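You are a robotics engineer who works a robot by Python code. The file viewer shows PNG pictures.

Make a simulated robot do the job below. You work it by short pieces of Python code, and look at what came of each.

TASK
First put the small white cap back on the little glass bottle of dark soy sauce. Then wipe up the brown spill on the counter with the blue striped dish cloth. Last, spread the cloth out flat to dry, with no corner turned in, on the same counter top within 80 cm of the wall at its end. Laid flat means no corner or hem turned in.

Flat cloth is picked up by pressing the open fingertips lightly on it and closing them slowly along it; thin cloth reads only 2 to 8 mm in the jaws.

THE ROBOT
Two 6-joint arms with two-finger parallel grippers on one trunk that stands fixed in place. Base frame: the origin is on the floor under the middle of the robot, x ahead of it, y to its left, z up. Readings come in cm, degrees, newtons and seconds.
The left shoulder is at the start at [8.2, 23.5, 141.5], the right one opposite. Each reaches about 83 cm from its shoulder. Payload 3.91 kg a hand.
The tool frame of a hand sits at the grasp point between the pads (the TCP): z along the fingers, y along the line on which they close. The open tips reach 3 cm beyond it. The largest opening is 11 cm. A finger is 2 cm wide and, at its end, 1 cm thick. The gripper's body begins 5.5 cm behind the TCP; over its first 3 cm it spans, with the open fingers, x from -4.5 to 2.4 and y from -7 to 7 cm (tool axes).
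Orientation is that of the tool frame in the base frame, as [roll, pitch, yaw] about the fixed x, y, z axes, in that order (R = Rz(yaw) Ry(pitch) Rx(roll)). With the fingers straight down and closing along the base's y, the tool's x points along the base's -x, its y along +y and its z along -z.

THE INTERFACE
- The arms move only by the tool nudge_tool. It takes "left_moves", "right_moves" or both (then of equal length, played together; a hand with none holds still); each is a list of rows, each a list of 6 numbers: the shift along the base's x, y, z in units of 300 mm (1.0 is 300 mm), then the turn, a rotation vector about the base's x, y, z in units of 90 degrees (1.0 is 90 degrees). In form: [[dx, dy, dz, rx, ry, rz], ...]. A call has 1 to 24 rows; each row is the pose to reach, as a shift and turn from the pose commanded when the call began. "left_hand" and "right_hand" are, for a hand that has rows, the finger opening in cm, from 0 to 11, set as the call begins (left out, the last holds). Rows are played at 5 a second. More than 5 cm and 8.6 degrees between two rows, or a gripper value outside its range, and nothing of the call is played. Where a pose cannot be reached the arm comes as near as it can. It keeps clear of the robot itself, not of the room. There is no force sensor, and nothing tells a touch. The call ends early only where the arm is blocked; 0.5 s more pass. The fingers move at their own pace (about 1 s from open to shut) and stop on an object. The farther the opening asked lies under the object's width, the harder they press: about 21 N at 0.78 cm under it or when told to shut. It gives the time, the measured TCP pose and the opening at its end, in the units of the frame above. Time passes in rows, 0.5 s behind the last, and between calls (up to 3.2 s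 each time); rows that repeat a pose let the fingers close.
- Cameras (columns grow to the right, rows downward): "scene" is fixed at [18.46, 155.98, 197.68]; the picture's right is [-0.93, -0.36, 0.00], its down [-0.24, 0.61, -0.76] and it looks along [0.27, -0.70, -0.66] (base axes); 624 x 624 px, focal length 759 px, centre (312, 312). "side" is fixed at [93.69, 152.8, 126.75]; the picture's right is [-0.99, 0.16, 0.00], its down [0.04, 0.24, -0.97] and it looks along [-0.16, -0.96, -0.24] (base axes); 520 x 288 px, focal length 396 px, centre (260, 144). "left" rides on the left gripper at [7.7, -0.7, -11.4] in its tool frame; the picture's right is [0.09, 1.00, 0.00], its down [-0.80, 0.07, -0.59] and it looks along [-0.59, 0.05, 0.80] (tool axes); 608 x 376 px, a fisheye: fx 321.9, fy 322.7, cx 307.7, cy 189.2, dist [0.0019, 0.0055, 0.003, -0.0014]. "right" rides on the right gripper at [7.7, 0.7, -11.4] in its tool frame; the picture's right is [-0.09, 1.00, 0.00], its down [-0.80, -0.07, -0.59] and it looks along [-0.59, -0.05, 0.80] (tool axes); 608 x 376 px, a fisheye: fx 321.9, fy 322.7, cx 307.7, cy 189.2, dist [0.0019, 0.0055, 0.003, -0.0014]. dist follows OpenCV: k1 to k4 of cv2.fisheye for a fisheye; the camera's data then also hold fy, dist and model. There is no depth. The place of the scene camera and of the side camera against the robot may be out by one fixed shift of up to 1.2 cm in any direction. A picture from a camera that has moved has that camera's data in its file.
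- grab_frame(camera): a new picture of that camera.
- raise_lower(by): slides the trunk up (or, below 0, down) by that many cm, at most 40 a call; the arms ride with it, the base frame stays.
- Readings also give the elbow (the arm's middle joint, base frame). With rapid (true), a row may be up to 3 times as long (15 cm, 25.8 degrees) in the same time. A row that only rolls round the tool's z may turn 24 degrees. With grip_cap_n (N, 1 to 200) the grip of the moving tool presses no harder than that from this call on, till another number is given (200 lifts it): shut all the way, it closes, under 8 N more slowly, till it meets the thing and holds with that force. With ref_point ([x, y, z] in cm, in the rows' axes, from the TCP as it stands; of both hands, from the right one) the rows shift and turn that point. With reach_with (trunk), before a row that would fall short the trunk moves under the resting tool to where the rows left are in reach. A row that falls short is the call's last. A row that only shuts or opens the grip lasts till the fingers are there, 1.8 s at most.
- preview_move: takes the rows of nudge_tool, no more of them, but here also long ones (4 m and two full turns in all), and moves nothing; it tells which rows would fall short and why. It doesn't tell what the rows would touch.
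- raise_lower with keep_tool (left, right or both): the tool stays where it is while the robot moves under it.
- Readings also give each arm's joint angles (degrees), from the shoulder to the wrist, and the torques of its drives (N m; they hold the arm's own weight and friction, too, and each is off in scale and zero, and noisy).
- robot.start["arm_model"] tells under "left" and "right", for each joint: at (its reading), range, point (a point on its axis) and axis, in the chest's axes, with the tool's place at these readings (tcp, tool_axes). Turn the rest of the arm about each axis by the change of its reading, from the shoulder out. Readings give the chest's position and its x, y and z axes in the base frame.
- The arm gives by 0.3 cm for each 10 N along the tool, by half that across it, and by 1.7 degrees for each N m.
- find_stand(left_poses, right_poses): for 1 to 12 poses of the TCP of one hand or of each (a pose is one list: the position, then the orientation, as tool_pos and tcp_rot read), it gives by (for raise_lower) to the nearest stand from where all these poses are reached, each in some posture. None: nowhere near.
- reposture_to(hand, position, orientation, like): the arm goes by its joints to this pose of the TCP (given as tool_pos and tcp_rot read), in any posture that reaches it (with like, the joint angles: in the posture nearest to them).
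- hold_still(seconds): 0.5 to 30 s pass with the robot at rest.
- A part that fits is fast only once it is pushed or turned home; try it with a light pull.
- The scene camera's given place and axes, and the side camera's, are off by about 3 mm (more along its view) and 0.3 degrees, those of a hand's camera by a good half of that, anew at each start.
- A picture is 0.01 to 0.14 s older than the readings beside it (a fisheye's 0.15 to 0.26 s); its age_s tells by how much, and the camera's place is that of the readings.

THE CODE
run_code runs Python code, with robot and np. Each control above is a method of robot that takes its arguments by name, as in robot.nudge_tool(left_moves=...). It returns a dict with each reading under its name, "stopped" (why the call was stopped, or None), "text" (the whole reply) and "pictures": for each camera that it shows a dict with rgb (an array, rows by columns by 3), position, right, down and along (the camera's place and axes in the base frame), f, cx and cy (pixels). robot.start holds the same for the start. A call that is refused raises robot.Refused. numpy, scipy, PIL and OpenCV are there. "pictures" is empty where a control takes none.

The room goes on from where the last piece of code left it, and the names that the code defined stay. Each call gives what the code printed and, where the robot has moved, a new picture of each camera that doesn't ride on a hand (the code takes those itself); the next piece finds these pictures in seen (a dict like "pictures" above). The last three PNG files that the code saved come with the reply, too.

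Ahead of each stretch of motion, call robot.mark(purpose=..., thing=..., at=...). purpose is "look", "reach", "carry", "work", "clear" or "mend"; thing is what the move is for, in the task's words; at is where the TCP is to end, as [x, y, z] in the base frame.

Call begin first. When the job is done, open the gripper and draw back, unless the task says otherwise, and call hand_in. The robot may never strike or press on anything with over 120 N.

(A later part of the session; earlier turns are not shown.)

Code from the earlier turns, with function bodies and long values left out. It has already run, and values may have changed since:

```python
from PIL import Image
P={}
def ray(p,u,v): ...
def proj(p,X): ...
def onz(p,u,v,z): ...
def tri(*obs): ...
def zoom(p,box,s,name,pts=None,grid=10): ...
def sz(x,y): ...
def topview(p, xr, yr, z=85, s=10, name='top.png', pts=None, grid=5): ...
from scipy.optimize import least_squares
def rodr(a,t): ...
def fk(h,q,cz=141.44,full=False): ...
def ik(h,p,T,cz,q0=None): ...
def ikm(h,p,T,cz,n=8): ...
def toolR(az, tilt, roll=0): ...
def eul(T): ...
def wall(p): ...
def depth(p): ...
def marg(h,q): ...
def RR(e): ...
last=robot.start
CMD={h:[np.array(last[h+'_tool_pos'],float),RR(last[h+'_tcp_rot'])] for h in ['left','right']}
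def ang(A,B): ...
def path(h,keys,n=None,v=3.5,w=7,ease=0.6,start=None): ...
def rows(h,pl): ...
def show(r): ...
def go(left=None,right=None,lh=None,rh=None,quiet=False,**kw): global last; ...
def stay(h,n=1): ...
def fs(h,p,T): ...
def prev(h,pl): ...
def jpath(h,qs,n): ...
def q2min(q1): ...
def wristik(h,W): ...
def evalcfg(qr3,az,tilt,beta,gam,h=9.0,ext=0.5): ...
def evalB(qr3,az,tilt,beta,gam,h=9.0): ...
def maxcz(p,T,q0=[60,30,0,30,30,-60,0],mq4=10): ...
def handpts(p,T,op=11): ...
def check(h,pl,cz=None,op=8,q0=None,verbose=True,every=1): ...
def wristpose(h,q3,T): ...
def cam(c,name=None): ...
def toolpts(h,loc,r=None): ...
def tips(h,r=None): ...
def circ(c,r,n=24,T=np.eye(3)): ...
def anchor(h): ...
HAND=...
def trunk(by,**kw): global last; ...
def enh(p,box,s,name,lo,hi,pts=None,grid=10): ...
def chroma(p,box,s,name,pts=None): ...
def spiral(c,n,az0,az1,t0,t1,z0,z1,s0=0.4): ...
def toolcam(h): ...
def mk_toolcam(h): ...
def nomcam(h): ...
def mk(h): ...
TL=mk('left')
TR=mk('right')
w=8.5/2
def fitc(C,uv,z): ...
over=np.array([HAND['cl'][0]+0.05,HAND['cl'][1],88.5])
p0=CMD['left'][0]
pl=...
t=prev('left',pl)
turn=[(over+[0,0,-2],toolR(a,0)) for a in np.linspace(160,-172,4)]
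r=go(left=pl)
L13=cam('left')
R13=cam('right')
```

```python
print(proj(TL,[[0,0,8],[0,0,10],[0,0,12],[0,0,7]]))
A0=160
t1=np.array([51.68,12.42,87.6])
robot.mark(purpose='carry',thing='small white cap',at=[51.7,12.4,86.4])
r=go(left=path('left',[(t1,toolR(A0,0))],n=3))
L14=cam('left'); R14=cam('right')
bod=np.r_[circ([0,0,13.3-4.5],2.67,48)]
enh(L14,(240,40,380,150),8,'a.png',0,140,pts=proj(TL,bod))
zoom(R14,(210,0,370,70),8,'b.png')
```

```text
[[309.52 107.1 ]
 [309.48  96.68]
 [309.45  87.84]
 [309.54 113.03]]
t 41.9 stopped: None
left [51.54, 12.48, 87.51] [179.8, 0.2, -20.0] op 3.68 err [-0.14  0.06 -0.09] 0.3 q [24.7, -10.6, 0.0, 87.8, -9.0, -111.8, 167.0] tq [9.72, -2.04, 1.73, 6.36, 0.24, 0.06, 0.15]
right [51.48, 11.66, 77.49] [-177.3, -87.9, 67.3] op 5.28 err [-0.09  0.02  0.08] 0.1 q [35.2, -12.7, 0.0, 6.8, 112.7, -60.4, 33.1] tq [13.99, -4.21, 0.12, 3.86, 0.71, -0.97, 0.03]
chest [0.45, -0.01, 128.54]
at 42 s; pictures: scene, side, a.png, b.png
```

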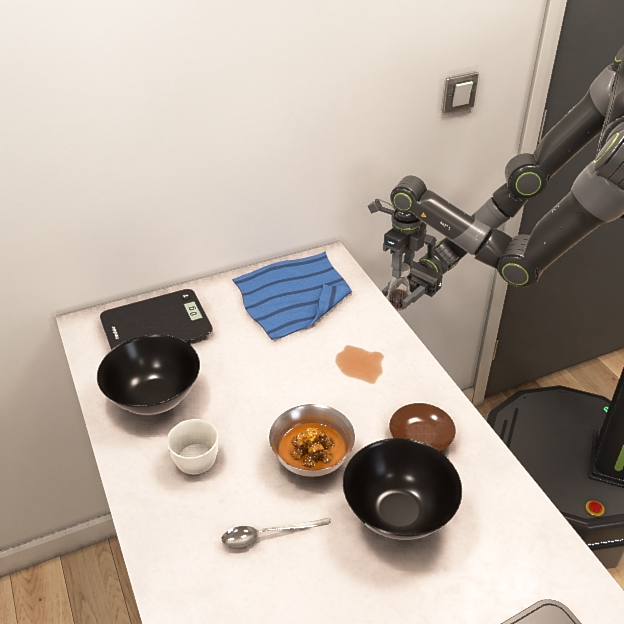

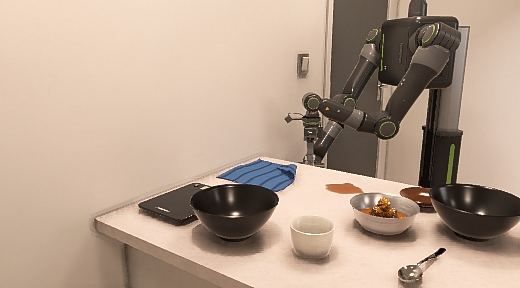

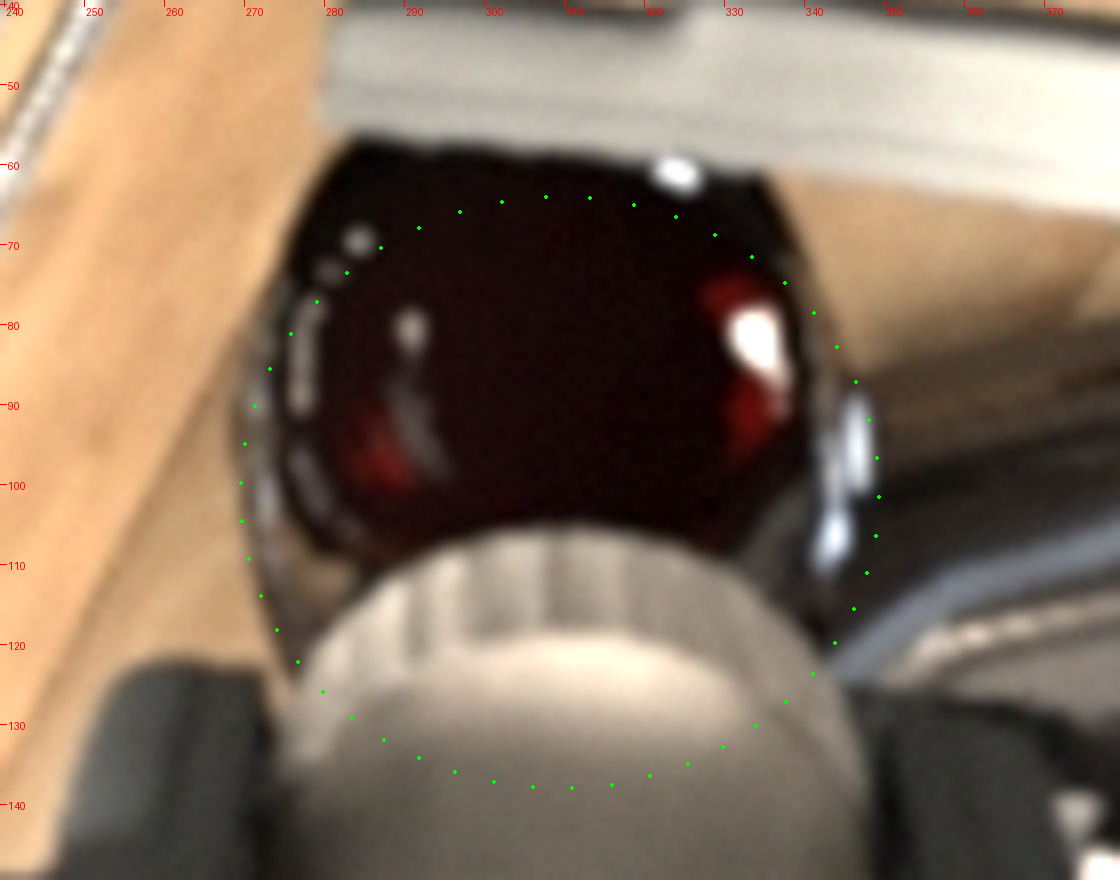

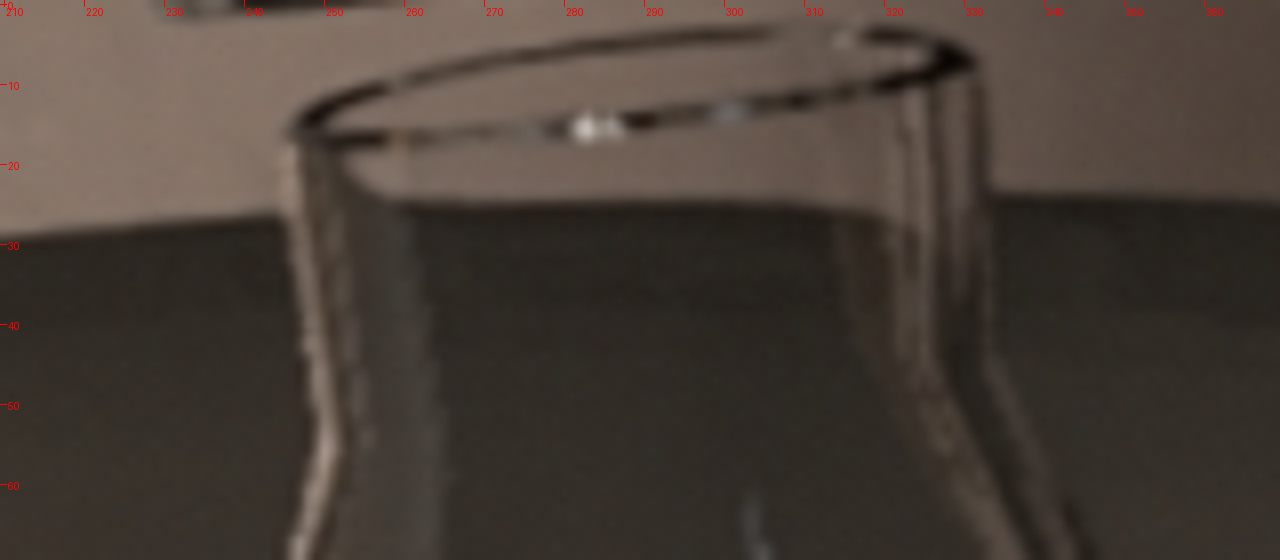

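```python
t2=np.array([51.82,12.53,86.3]); TA=toolR(A0,0)
r=go(left=[(np.array([51.82,12.53,87.4]),TA),(np.array([51.82,12.53,87.0]),TA),(np.array([51.82,12.53,86.6]),TA),(t2,TA)])
L15=cam('left'); R15=cam('right')
enh(L15,(240,40,380,200),6,'a.png',0,160,pts=proj(TL,np.r_[circ([0,0,3.25],1.87),circ([0,0,1.7],1.87)]))
enh(R15,(200,0,400,140),6,'b.png',0,160)
```

```text
t 43.0 stopped: None
left [51.66, 12.54, 86.18] [179.8, 0.2, -20.0] op 3.68 err [-0.16  0.01 -0.12] 0.3 q [24.2, -10.3, 0.0, 85.6, -8.6, -109.1, 167.2] tq [9.41, -1.66, 1.47, 6.51, 0.28, 0.09, 0.17]
right [51.48, 11.66, 77.49] [-177.3, -87.9, 67.3] op 5.28 err [-0.09  0.02  0.08] 0.1 q [35.2, -12.7, 0.0, 6.8, 112.7, -60.4, 33.1] tq [14.07, -4.11, -0.38, 4.01, 0.67, -1.01, -0.06]
chest [0.46, -0.01, 128.54]
at 43 s; pictures: scene, side, a.png, b.png
```

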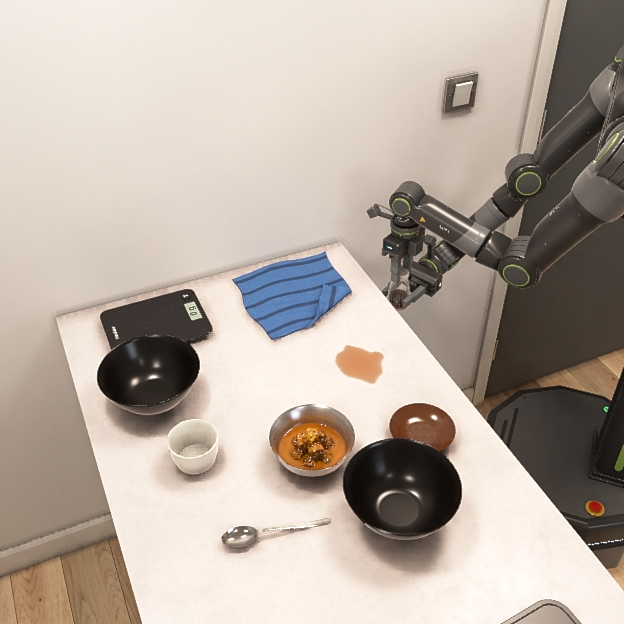

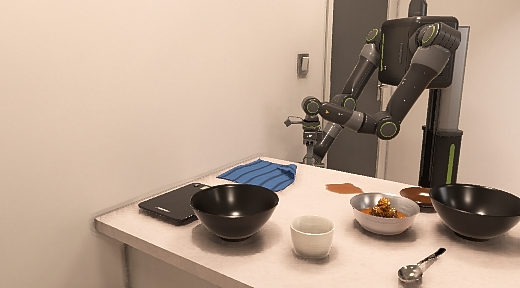

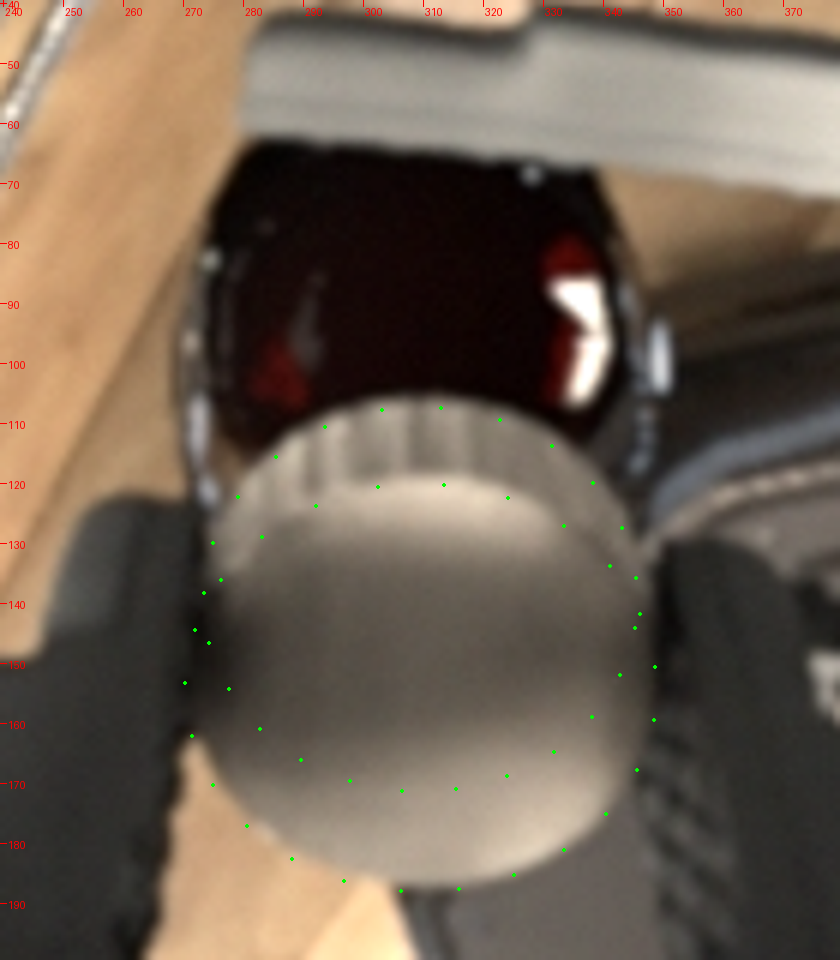

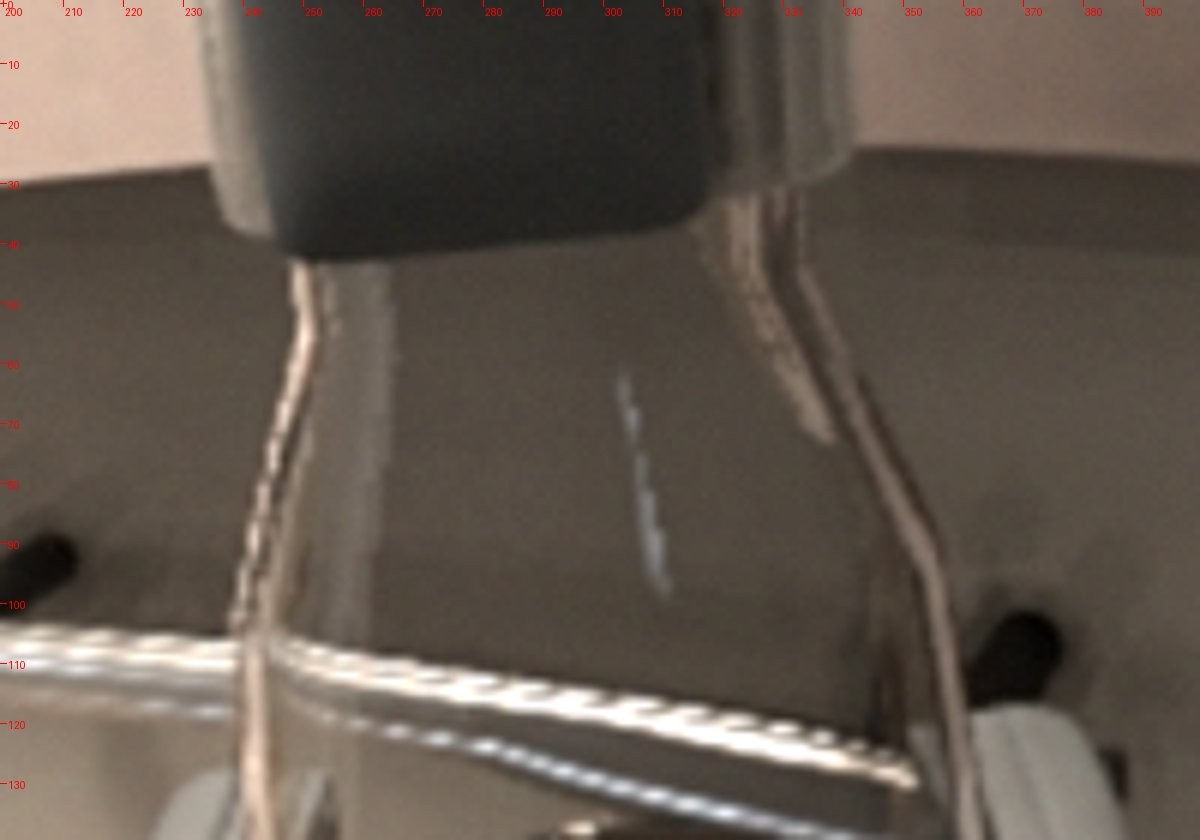

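```python
robot.mark(purpose='work',thing='small white cap',at=[51.7,12.5,85.5])
r=go(left=[(np.array([51.84,12.55,86.0]),TA),(np.array([51.84,12.55,85.7]),TA)])
L16=cam('left'); R16=cam('right')
enh(L16,(240,40,380,200),6,'a.png',0,160,pts=proj(TL,np.r_[circ([0,0,3.25],1.87),circ([0,0,1.7],1.87)]))
enh(R16,(200,0,400,140),6,'b.png',0,160)
```

```text
t 43.6 stopped: None
left [51.69, 12.64, 85.75] [179.8, 0.2, -20.0] op 3.68 err [-0.15  0.09  0.05] 0.3 q [24.1, -10.2, 0.0, 85.0, -8.5, -108.4, 167.2] tq [8.74, -1.24, 1.75, 5.5, 0.21, 0.25, 0.23]
right [51.48, 11.66, 77.42] [-175.2, -87.6, 65.2] op 5.28 err [-0.09  0.02  0.01] 0.4 q [35.2, -12.7, 0.0, 6.7, 112.7, -60.3, 33.1] tq [15.32, -4.4, 0.18, 4.21, 0.8, -1.33, -0.03]
chest [0.46, -0.0, 128.54]
at 44 s; pictures: scene, side, a.png, b.png
```

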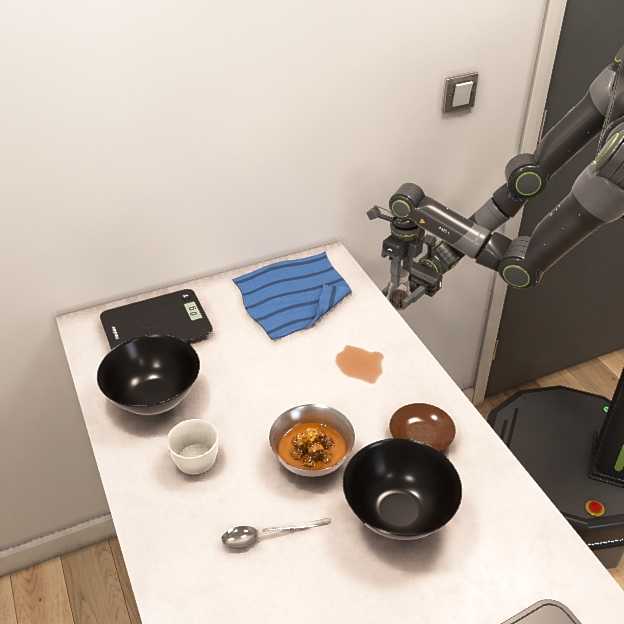

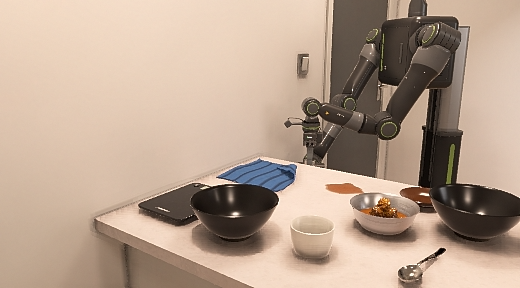

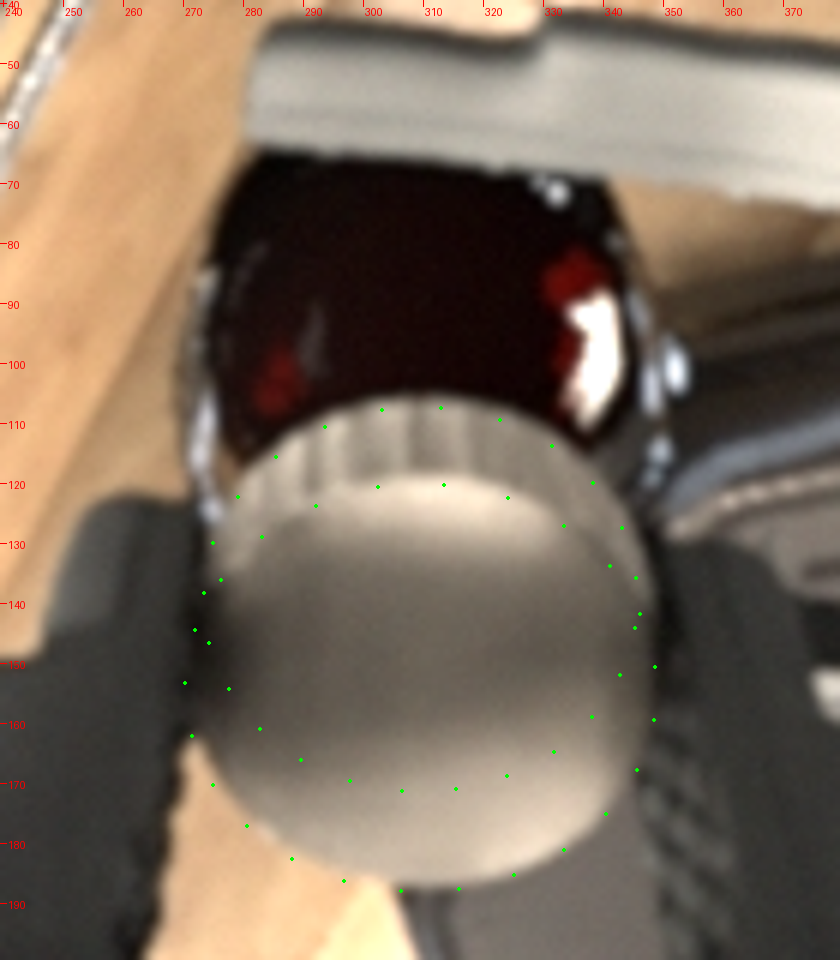

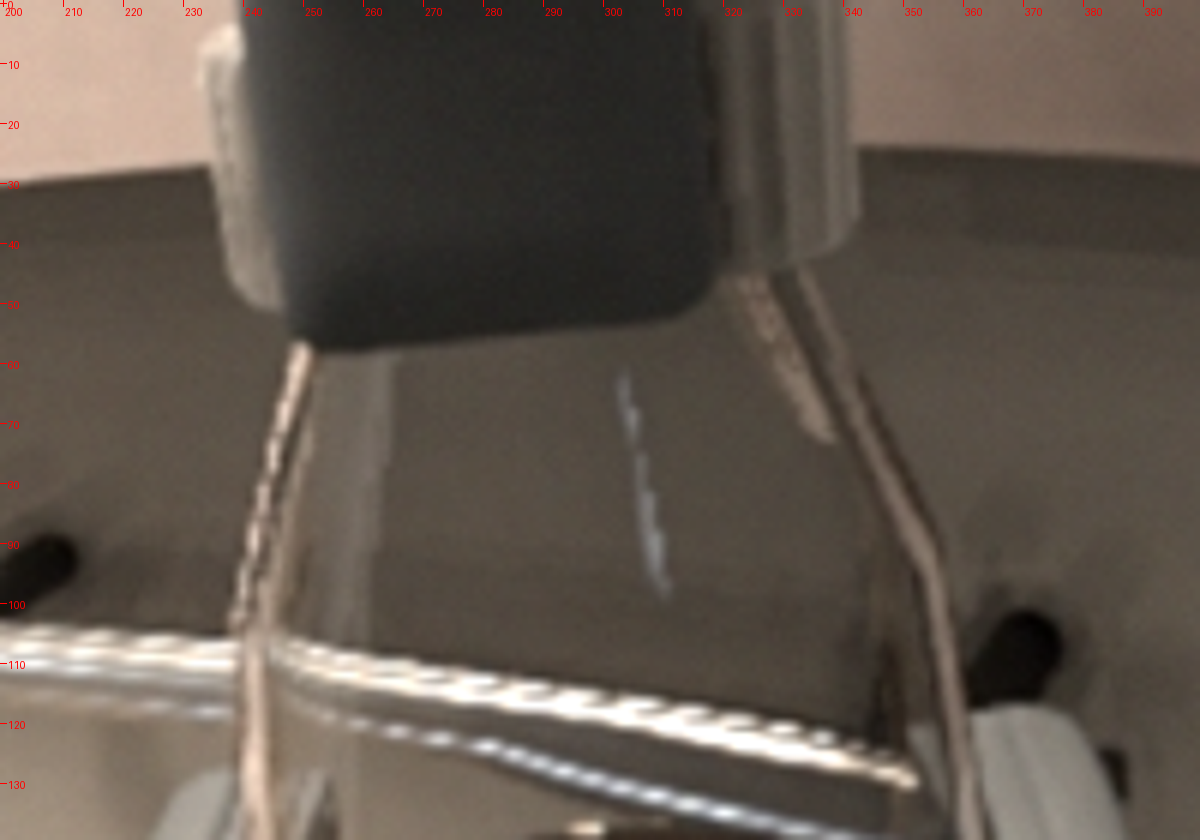

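```python
AZ=A0
def screw(deg,dz,n,dxy=(0,0)):
    global AZ
    p0=CMD['left'][0].copy(); u=np.arange(1,n+1)/n
    pl=[(p0+np.array([dxy[0],dxy[1],-dz])*k,toolR(AZ-deg*k,0)) for k in u]
    r=go(left=pl); AZ-=deg
    yaw=(r['left_tcp_rot'][2]-180-AZ+180)%360-180
    print('AZ',AZ,'yaw lag',round(yaw,2),'tq7',r['left_joint torques'][6]); return r
def look2(tag=''):
    global Lk,Rk
    Lk=cam('left'); Rk=cam('right')
    enh(Lk,(240,40,380,200),6,'a.png',0,160,pts=proj(TL,np.r_[circ([0,0,3.25],1.87),circ([0,0,1.7],1.87)]))
    enh(Rk,(200,0,400,140),6,'b.png',0,160)
robot.mark(purpose='work',thing='small white cap',at=[51.7,12.6,85.5])
r=screw(90,0.15,12,(0,-0.04))
look2()
```

```text
t 46.4 stopped: None
left [51.77, 12.44, 85.85] [180.0, 0.2, -109.8] op 3.68 err [-0.07 -0.07  0.3 ] 0.3 q [24.0, -10.6, 0.0, 85.1, -9.3, -108.1, 77.2] tq [8.02, -1.7, 1.24, 5.02, 0.15, 0.22, 0.11]
right [51.47, 11.68, 77.42] [-176.0, -87.6, 65.9] op 5.28 err [-0.1   0.04  0.01] 0.4 q [35.2, -12.8, 0.0, 6.7, 112.8, -60.3, 33.1] tq [16.39, -5.86, -0.07, 5.35, 1.17, -1.98, -0.07]
chest [0.45, -0.01, 128.54]
AZ 70 yaw lag 0.2 tq7 0.11
at 46 s; pictures: scene, side, a.png, b.png
```

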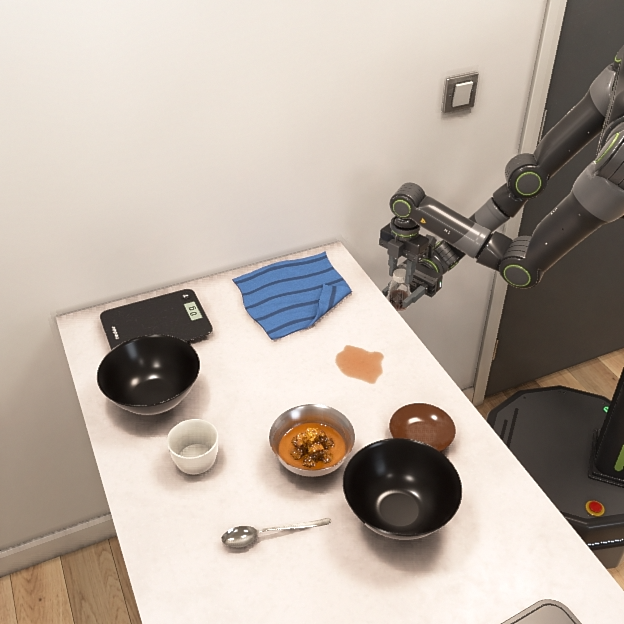

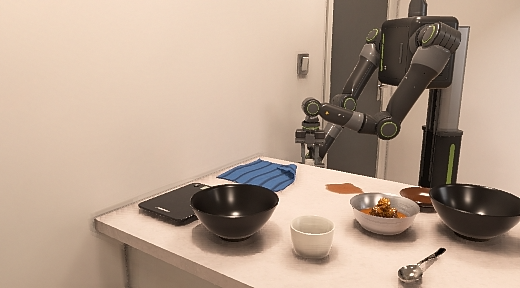

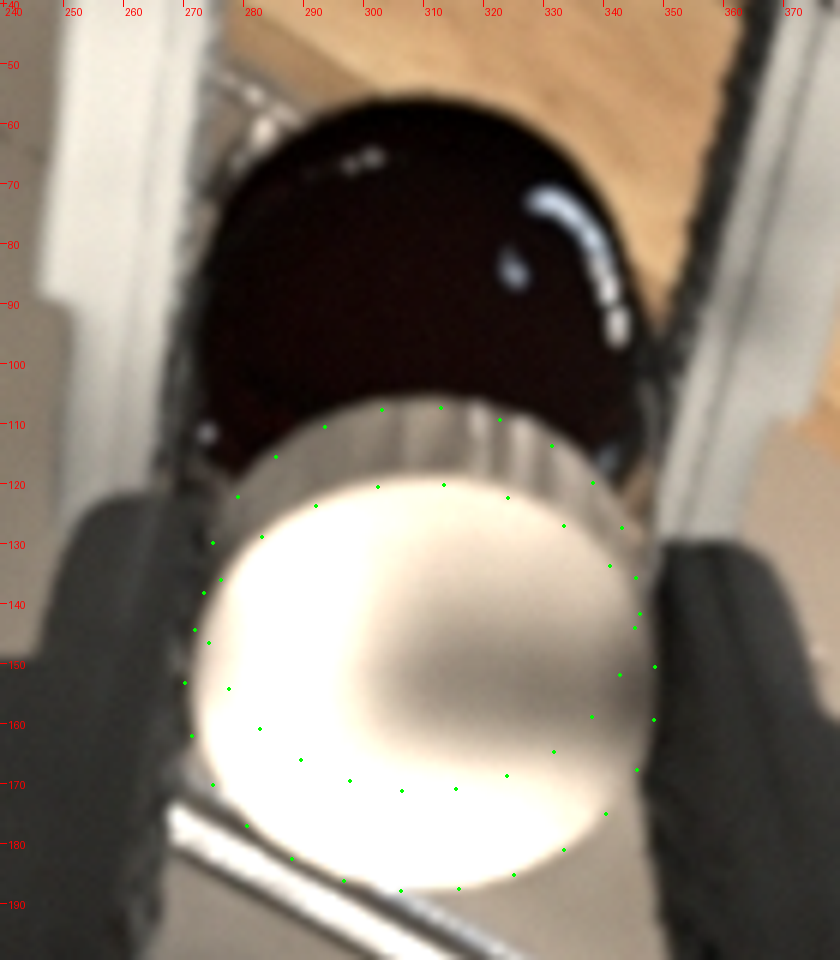

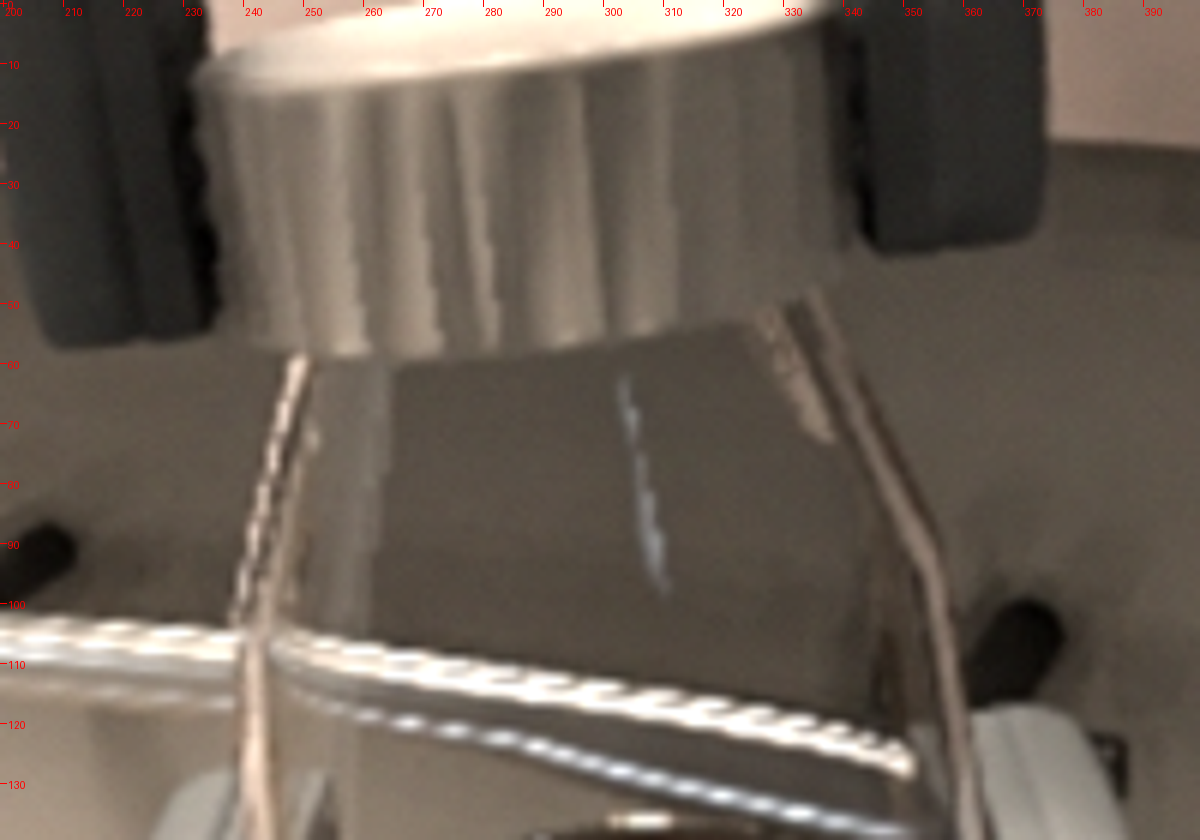

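```python
r=screw(110,0.0,6)
look2()
```

```text
t 48.0 stopped: None
left [51.64, 12.68, 85.64] [-179.8, 0.0, 140.3] op 3.66 err [-0.2   0.17  0.09] 0.4 q [23.8, -10.3, 0.0, 85.1, -8.7, -108.0, -32.7] tq [9.36, -1.43, 1.74, 5.39, 0.3, 0.27, 0.1]
right [51.51, 11.69, 77.41] [-174.7, -87.6, 64.5] op 5.25 err [-0.06  0.05  0.  ] 0.5 q [35.2, -12.8, 0.0, 6.8, 113.0, -60.1, 33.0] tq [15.85, -5.49, 0.07, 4.56, 0.84, -1.83, -0.04]
chest [0.45, -0.01, 128.54]
AZ -40 yaw lag 0.3 tq7 0.1
at 48 s; pictures: scene, side, a.png, b.png
```

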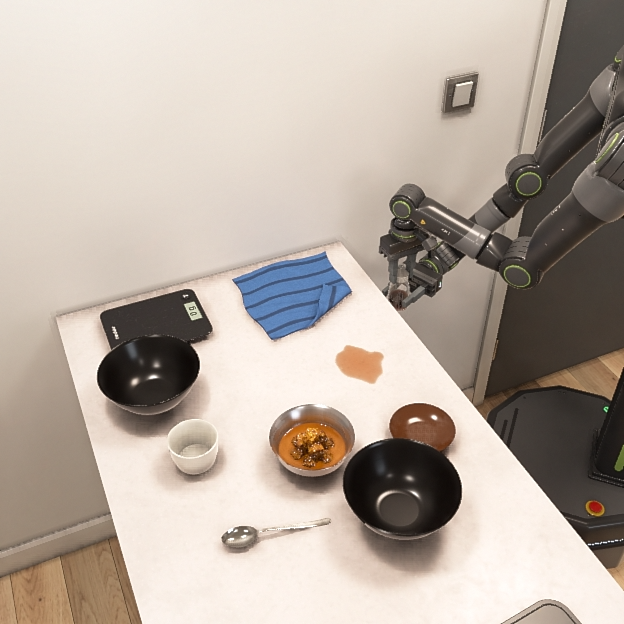

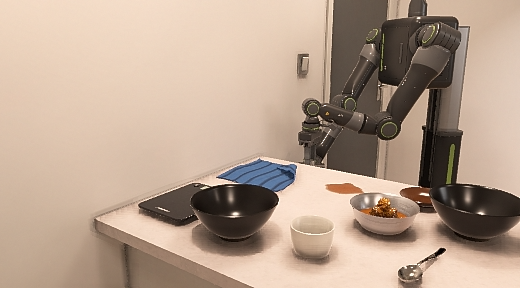

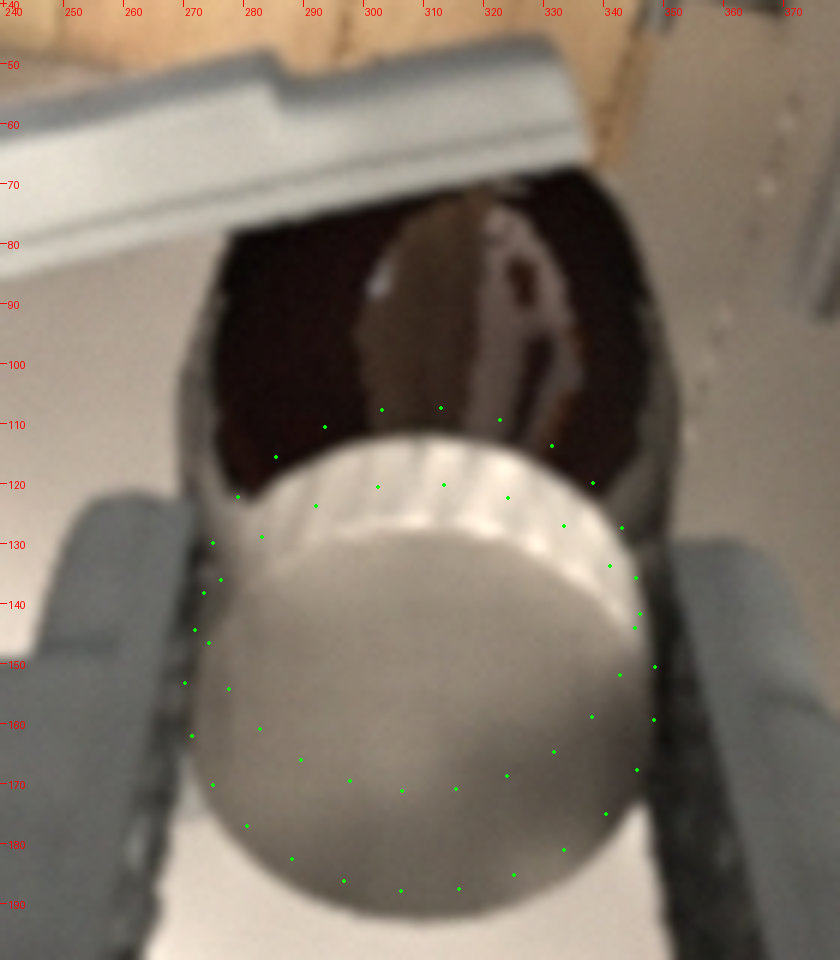

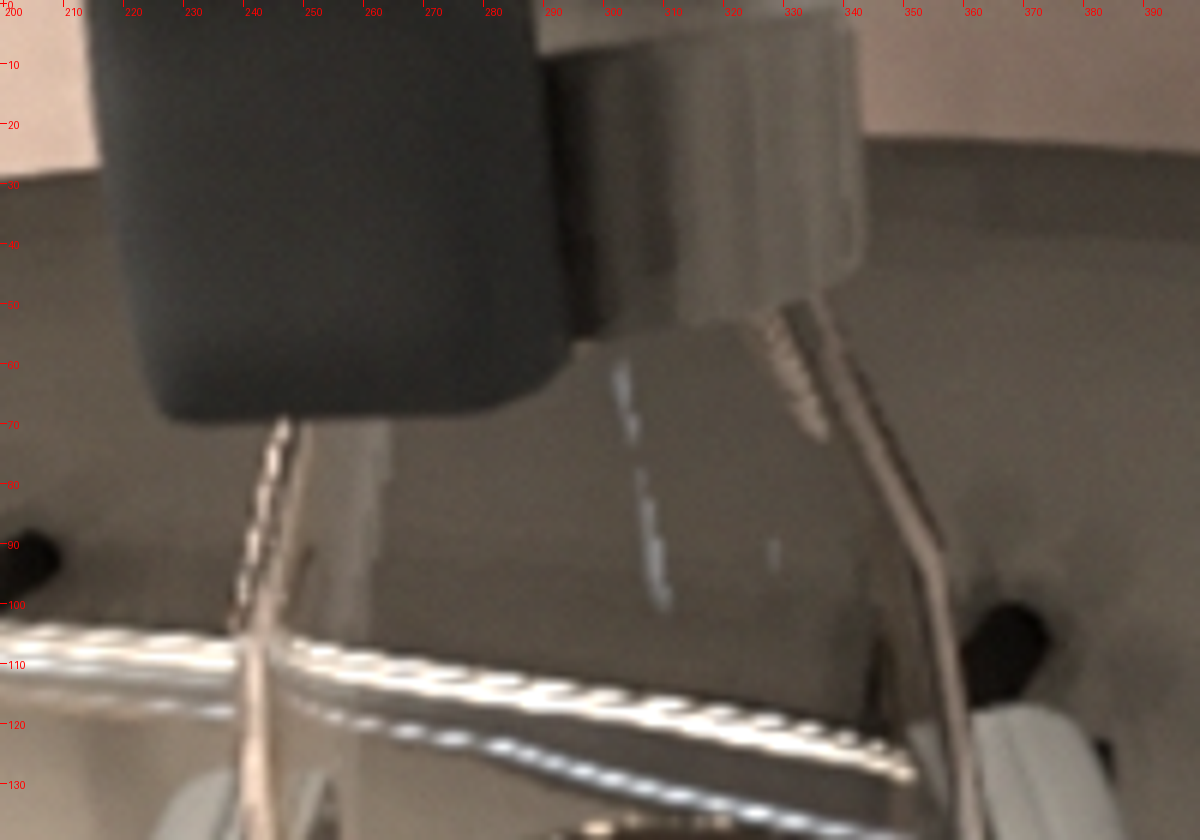

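```python
La,Ra=Lk,Rk
r=screw(6,0.0,1)
Lb=cam('left'); Rb=cam('right')
def stack(ps,box,s,name,lo,hi):
    x0,y0,x1,y1=box
    ims=[np.array(Image.fromarray((np.clip((p['rgb'][y0:y1,x0:x1].astype(float)-lo)/(hi-lo),0,1)*255).astype(np.uint8)).resize(((x1-x0)*s,(y1-y0)*s),Image.BICUBIC)) for p in ps]
    Image.fromarray(np.vstack(ims)).save(name)
stack([La,Lb],(265,100,355,150),10,'a.png',60,180)
stack([Ra,Rb],(230,0,370,70),7,'b.png',20,110)
```

```text
t 48.5 stopped: None
left [51.65, 12.68, 85.65] [-179.7, -0.1, 134.3] op 3.64 err [-0.19  0.17  0.1 ] 0.4 q [23.9, -10.3, 0.0, 84.9, -8.7, -108.1, -38.6] tq [9.46, -1.51, 1.4, 5.57, 0.45, 0.25, 0.1]
right [51.51, 11.67, 77.42] [-175.3, -87.7, 65.1] op 5.25 err [-0.06  0.03  0.01] 0.4 q [35.2, -12.8, 0.0, 6.8, 113.0, -60.1, 33.0] tq [15.21, -5.57, 0.14, 4.39, 0.7, -1.79, -0.05]
chest [0.44, -0.0, 128.54]
AZ -46 yaw lag 0.3 tq7 0.1
at 49 s; pictures: scene, side, a.png, b.png
```

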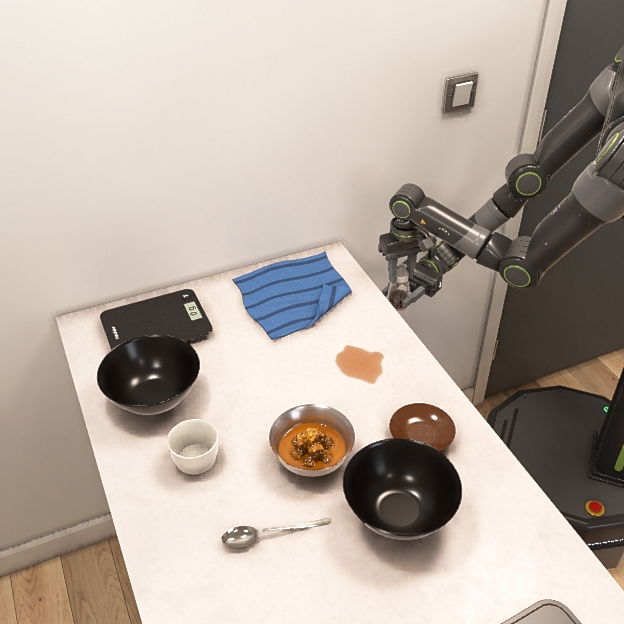

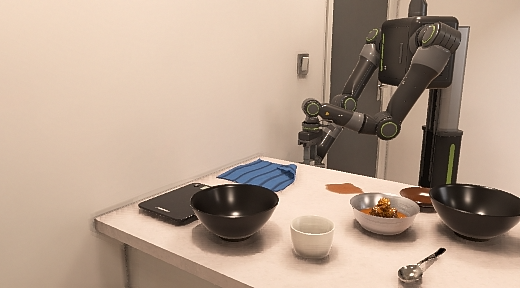

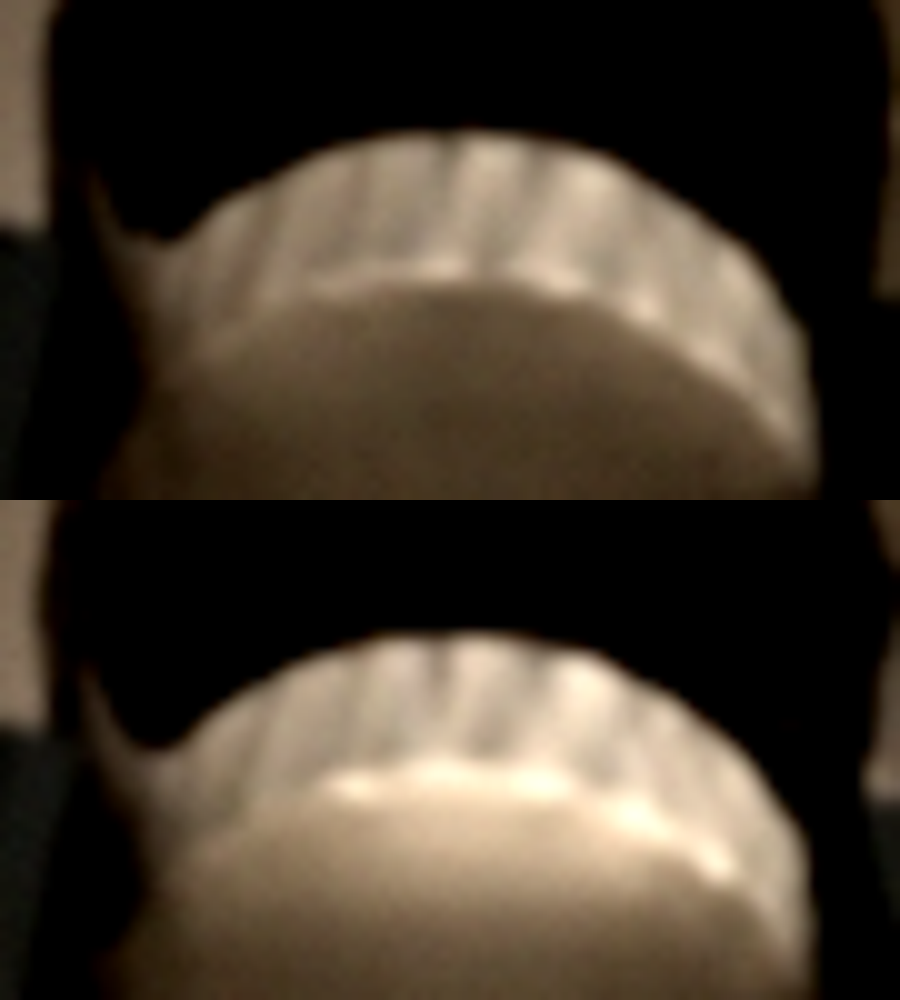

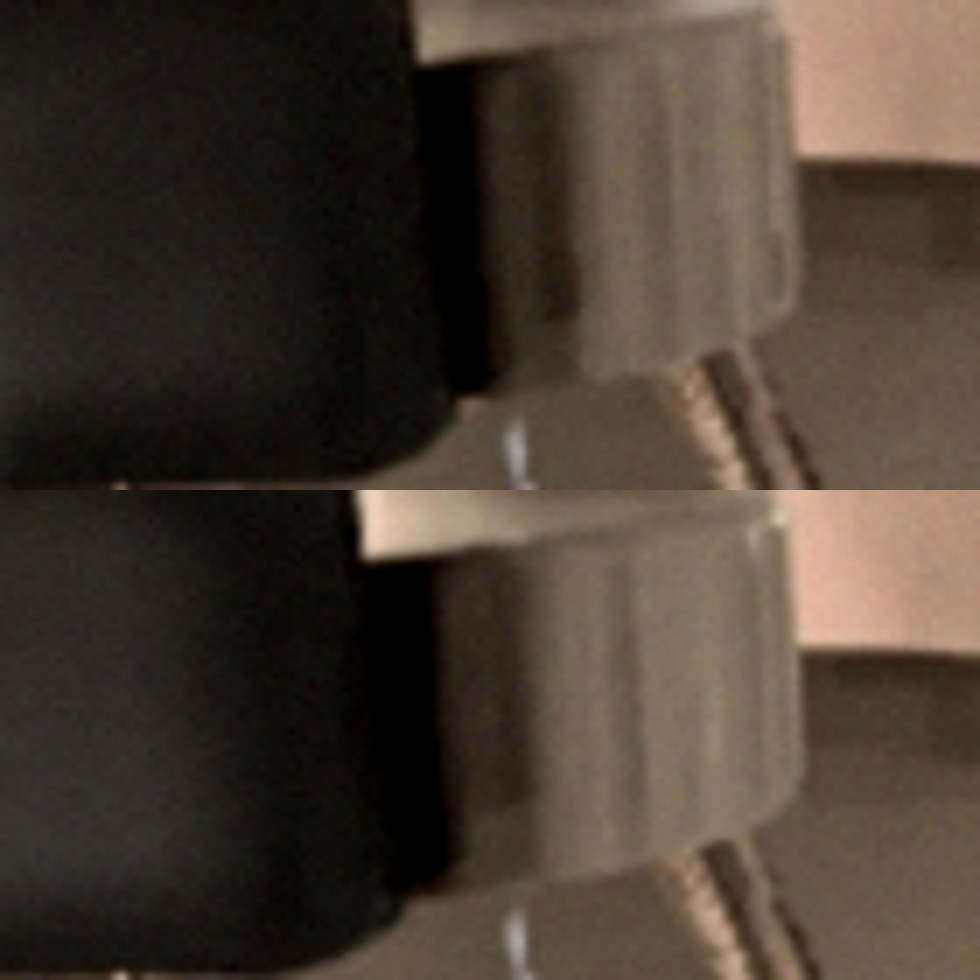

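```python
r=screw(64,0.05,6)
look2()
```

```text
t 50.1 stopped: None
left [51.86, 12.51, 85.5] [-179.9, 0.2, 70.2] op 3.68 err [ 0.02 -0.    0.  ] 0.3 q [24.0, -10.3, 0.0, 84.6, -8.6, -107.8, -102.6] tq [8.51, -2.36, 1.6, 5.13, 0.38, -0.53, 0.12]
right [51.45, 11.67, 77.38] [179.8, -87.8, 69.7] op 5.25 err [-0.12  0.03 -0.03] 0.5 q [34.9, -12.8, 0.0, 7.0, 113.2, -60.1, 32.6] tq [16.38, -4.65, 0.08, 4.84, 1.07, -1.4, 0.08]
chest [0.46, -0.01, 128.54]
AZ -110 yaw lag 0.2 tq7 0.12
at 50 s; pictures: scene, side, a.png, b.png
```

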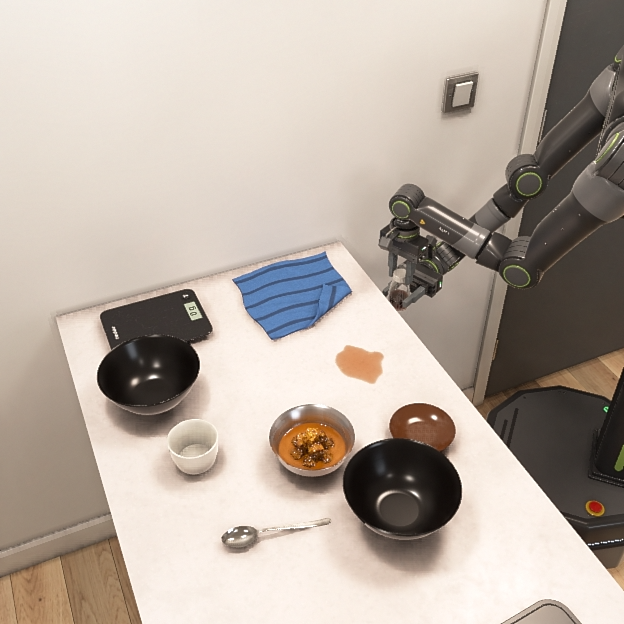

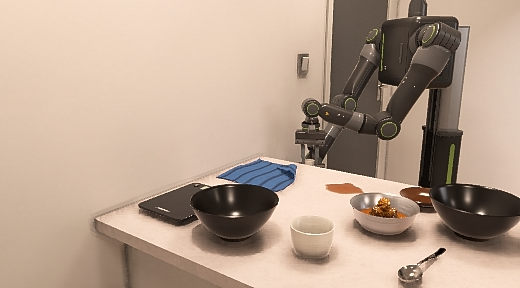

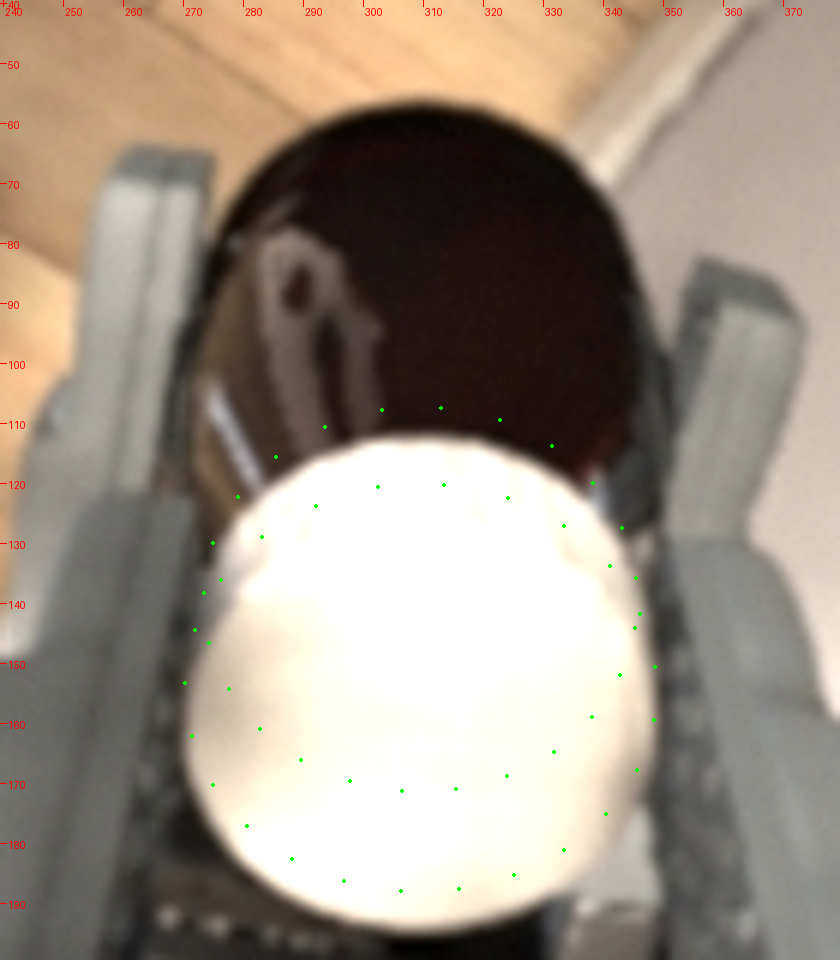

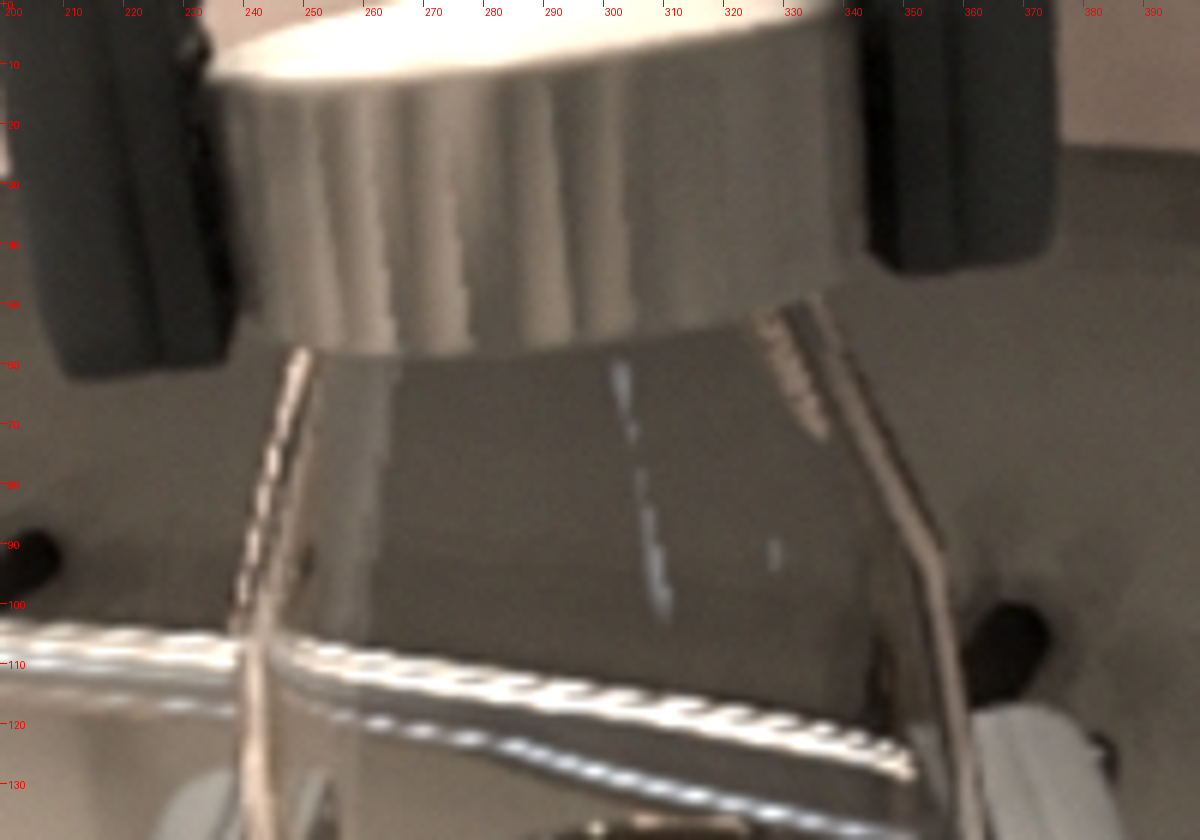

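```python
Ra=Rk
r=screw(62,0.0,8,(0.22,-0.02))
look2()
```

```text
t 52.1 stopped: None
left [51.97, 12.37, 85.53] [-180.0, 0.4, 8.1] op 3.68 err [-0.09 -0.12  0.03] 0.4 q [24.4, -10.2, 0.0, 84.1, -8.5, -107.7, -164.6] tq [9.22, -1.05, 1.54, 5.31, 0.26, 0.08, 0.1]
right [51.49, 11.7, 77.44] [174.6, -87.8, 75.3] op 5.25 err [-0.08  0.06  0.03] 0.3 q [35.1, -12.8, 0.0, 6.8, 112.9, -60.2, 32.6] tq [15.58, -4.16, 0.06, 4.44, 0.92, -1.54, 0.11]
chest [0.43, -0.0, 128.54]
AZ -172 yaw lag 0.1 tq7 0.1
at 52 s; pictures: scene, side, a.png, b.png
```

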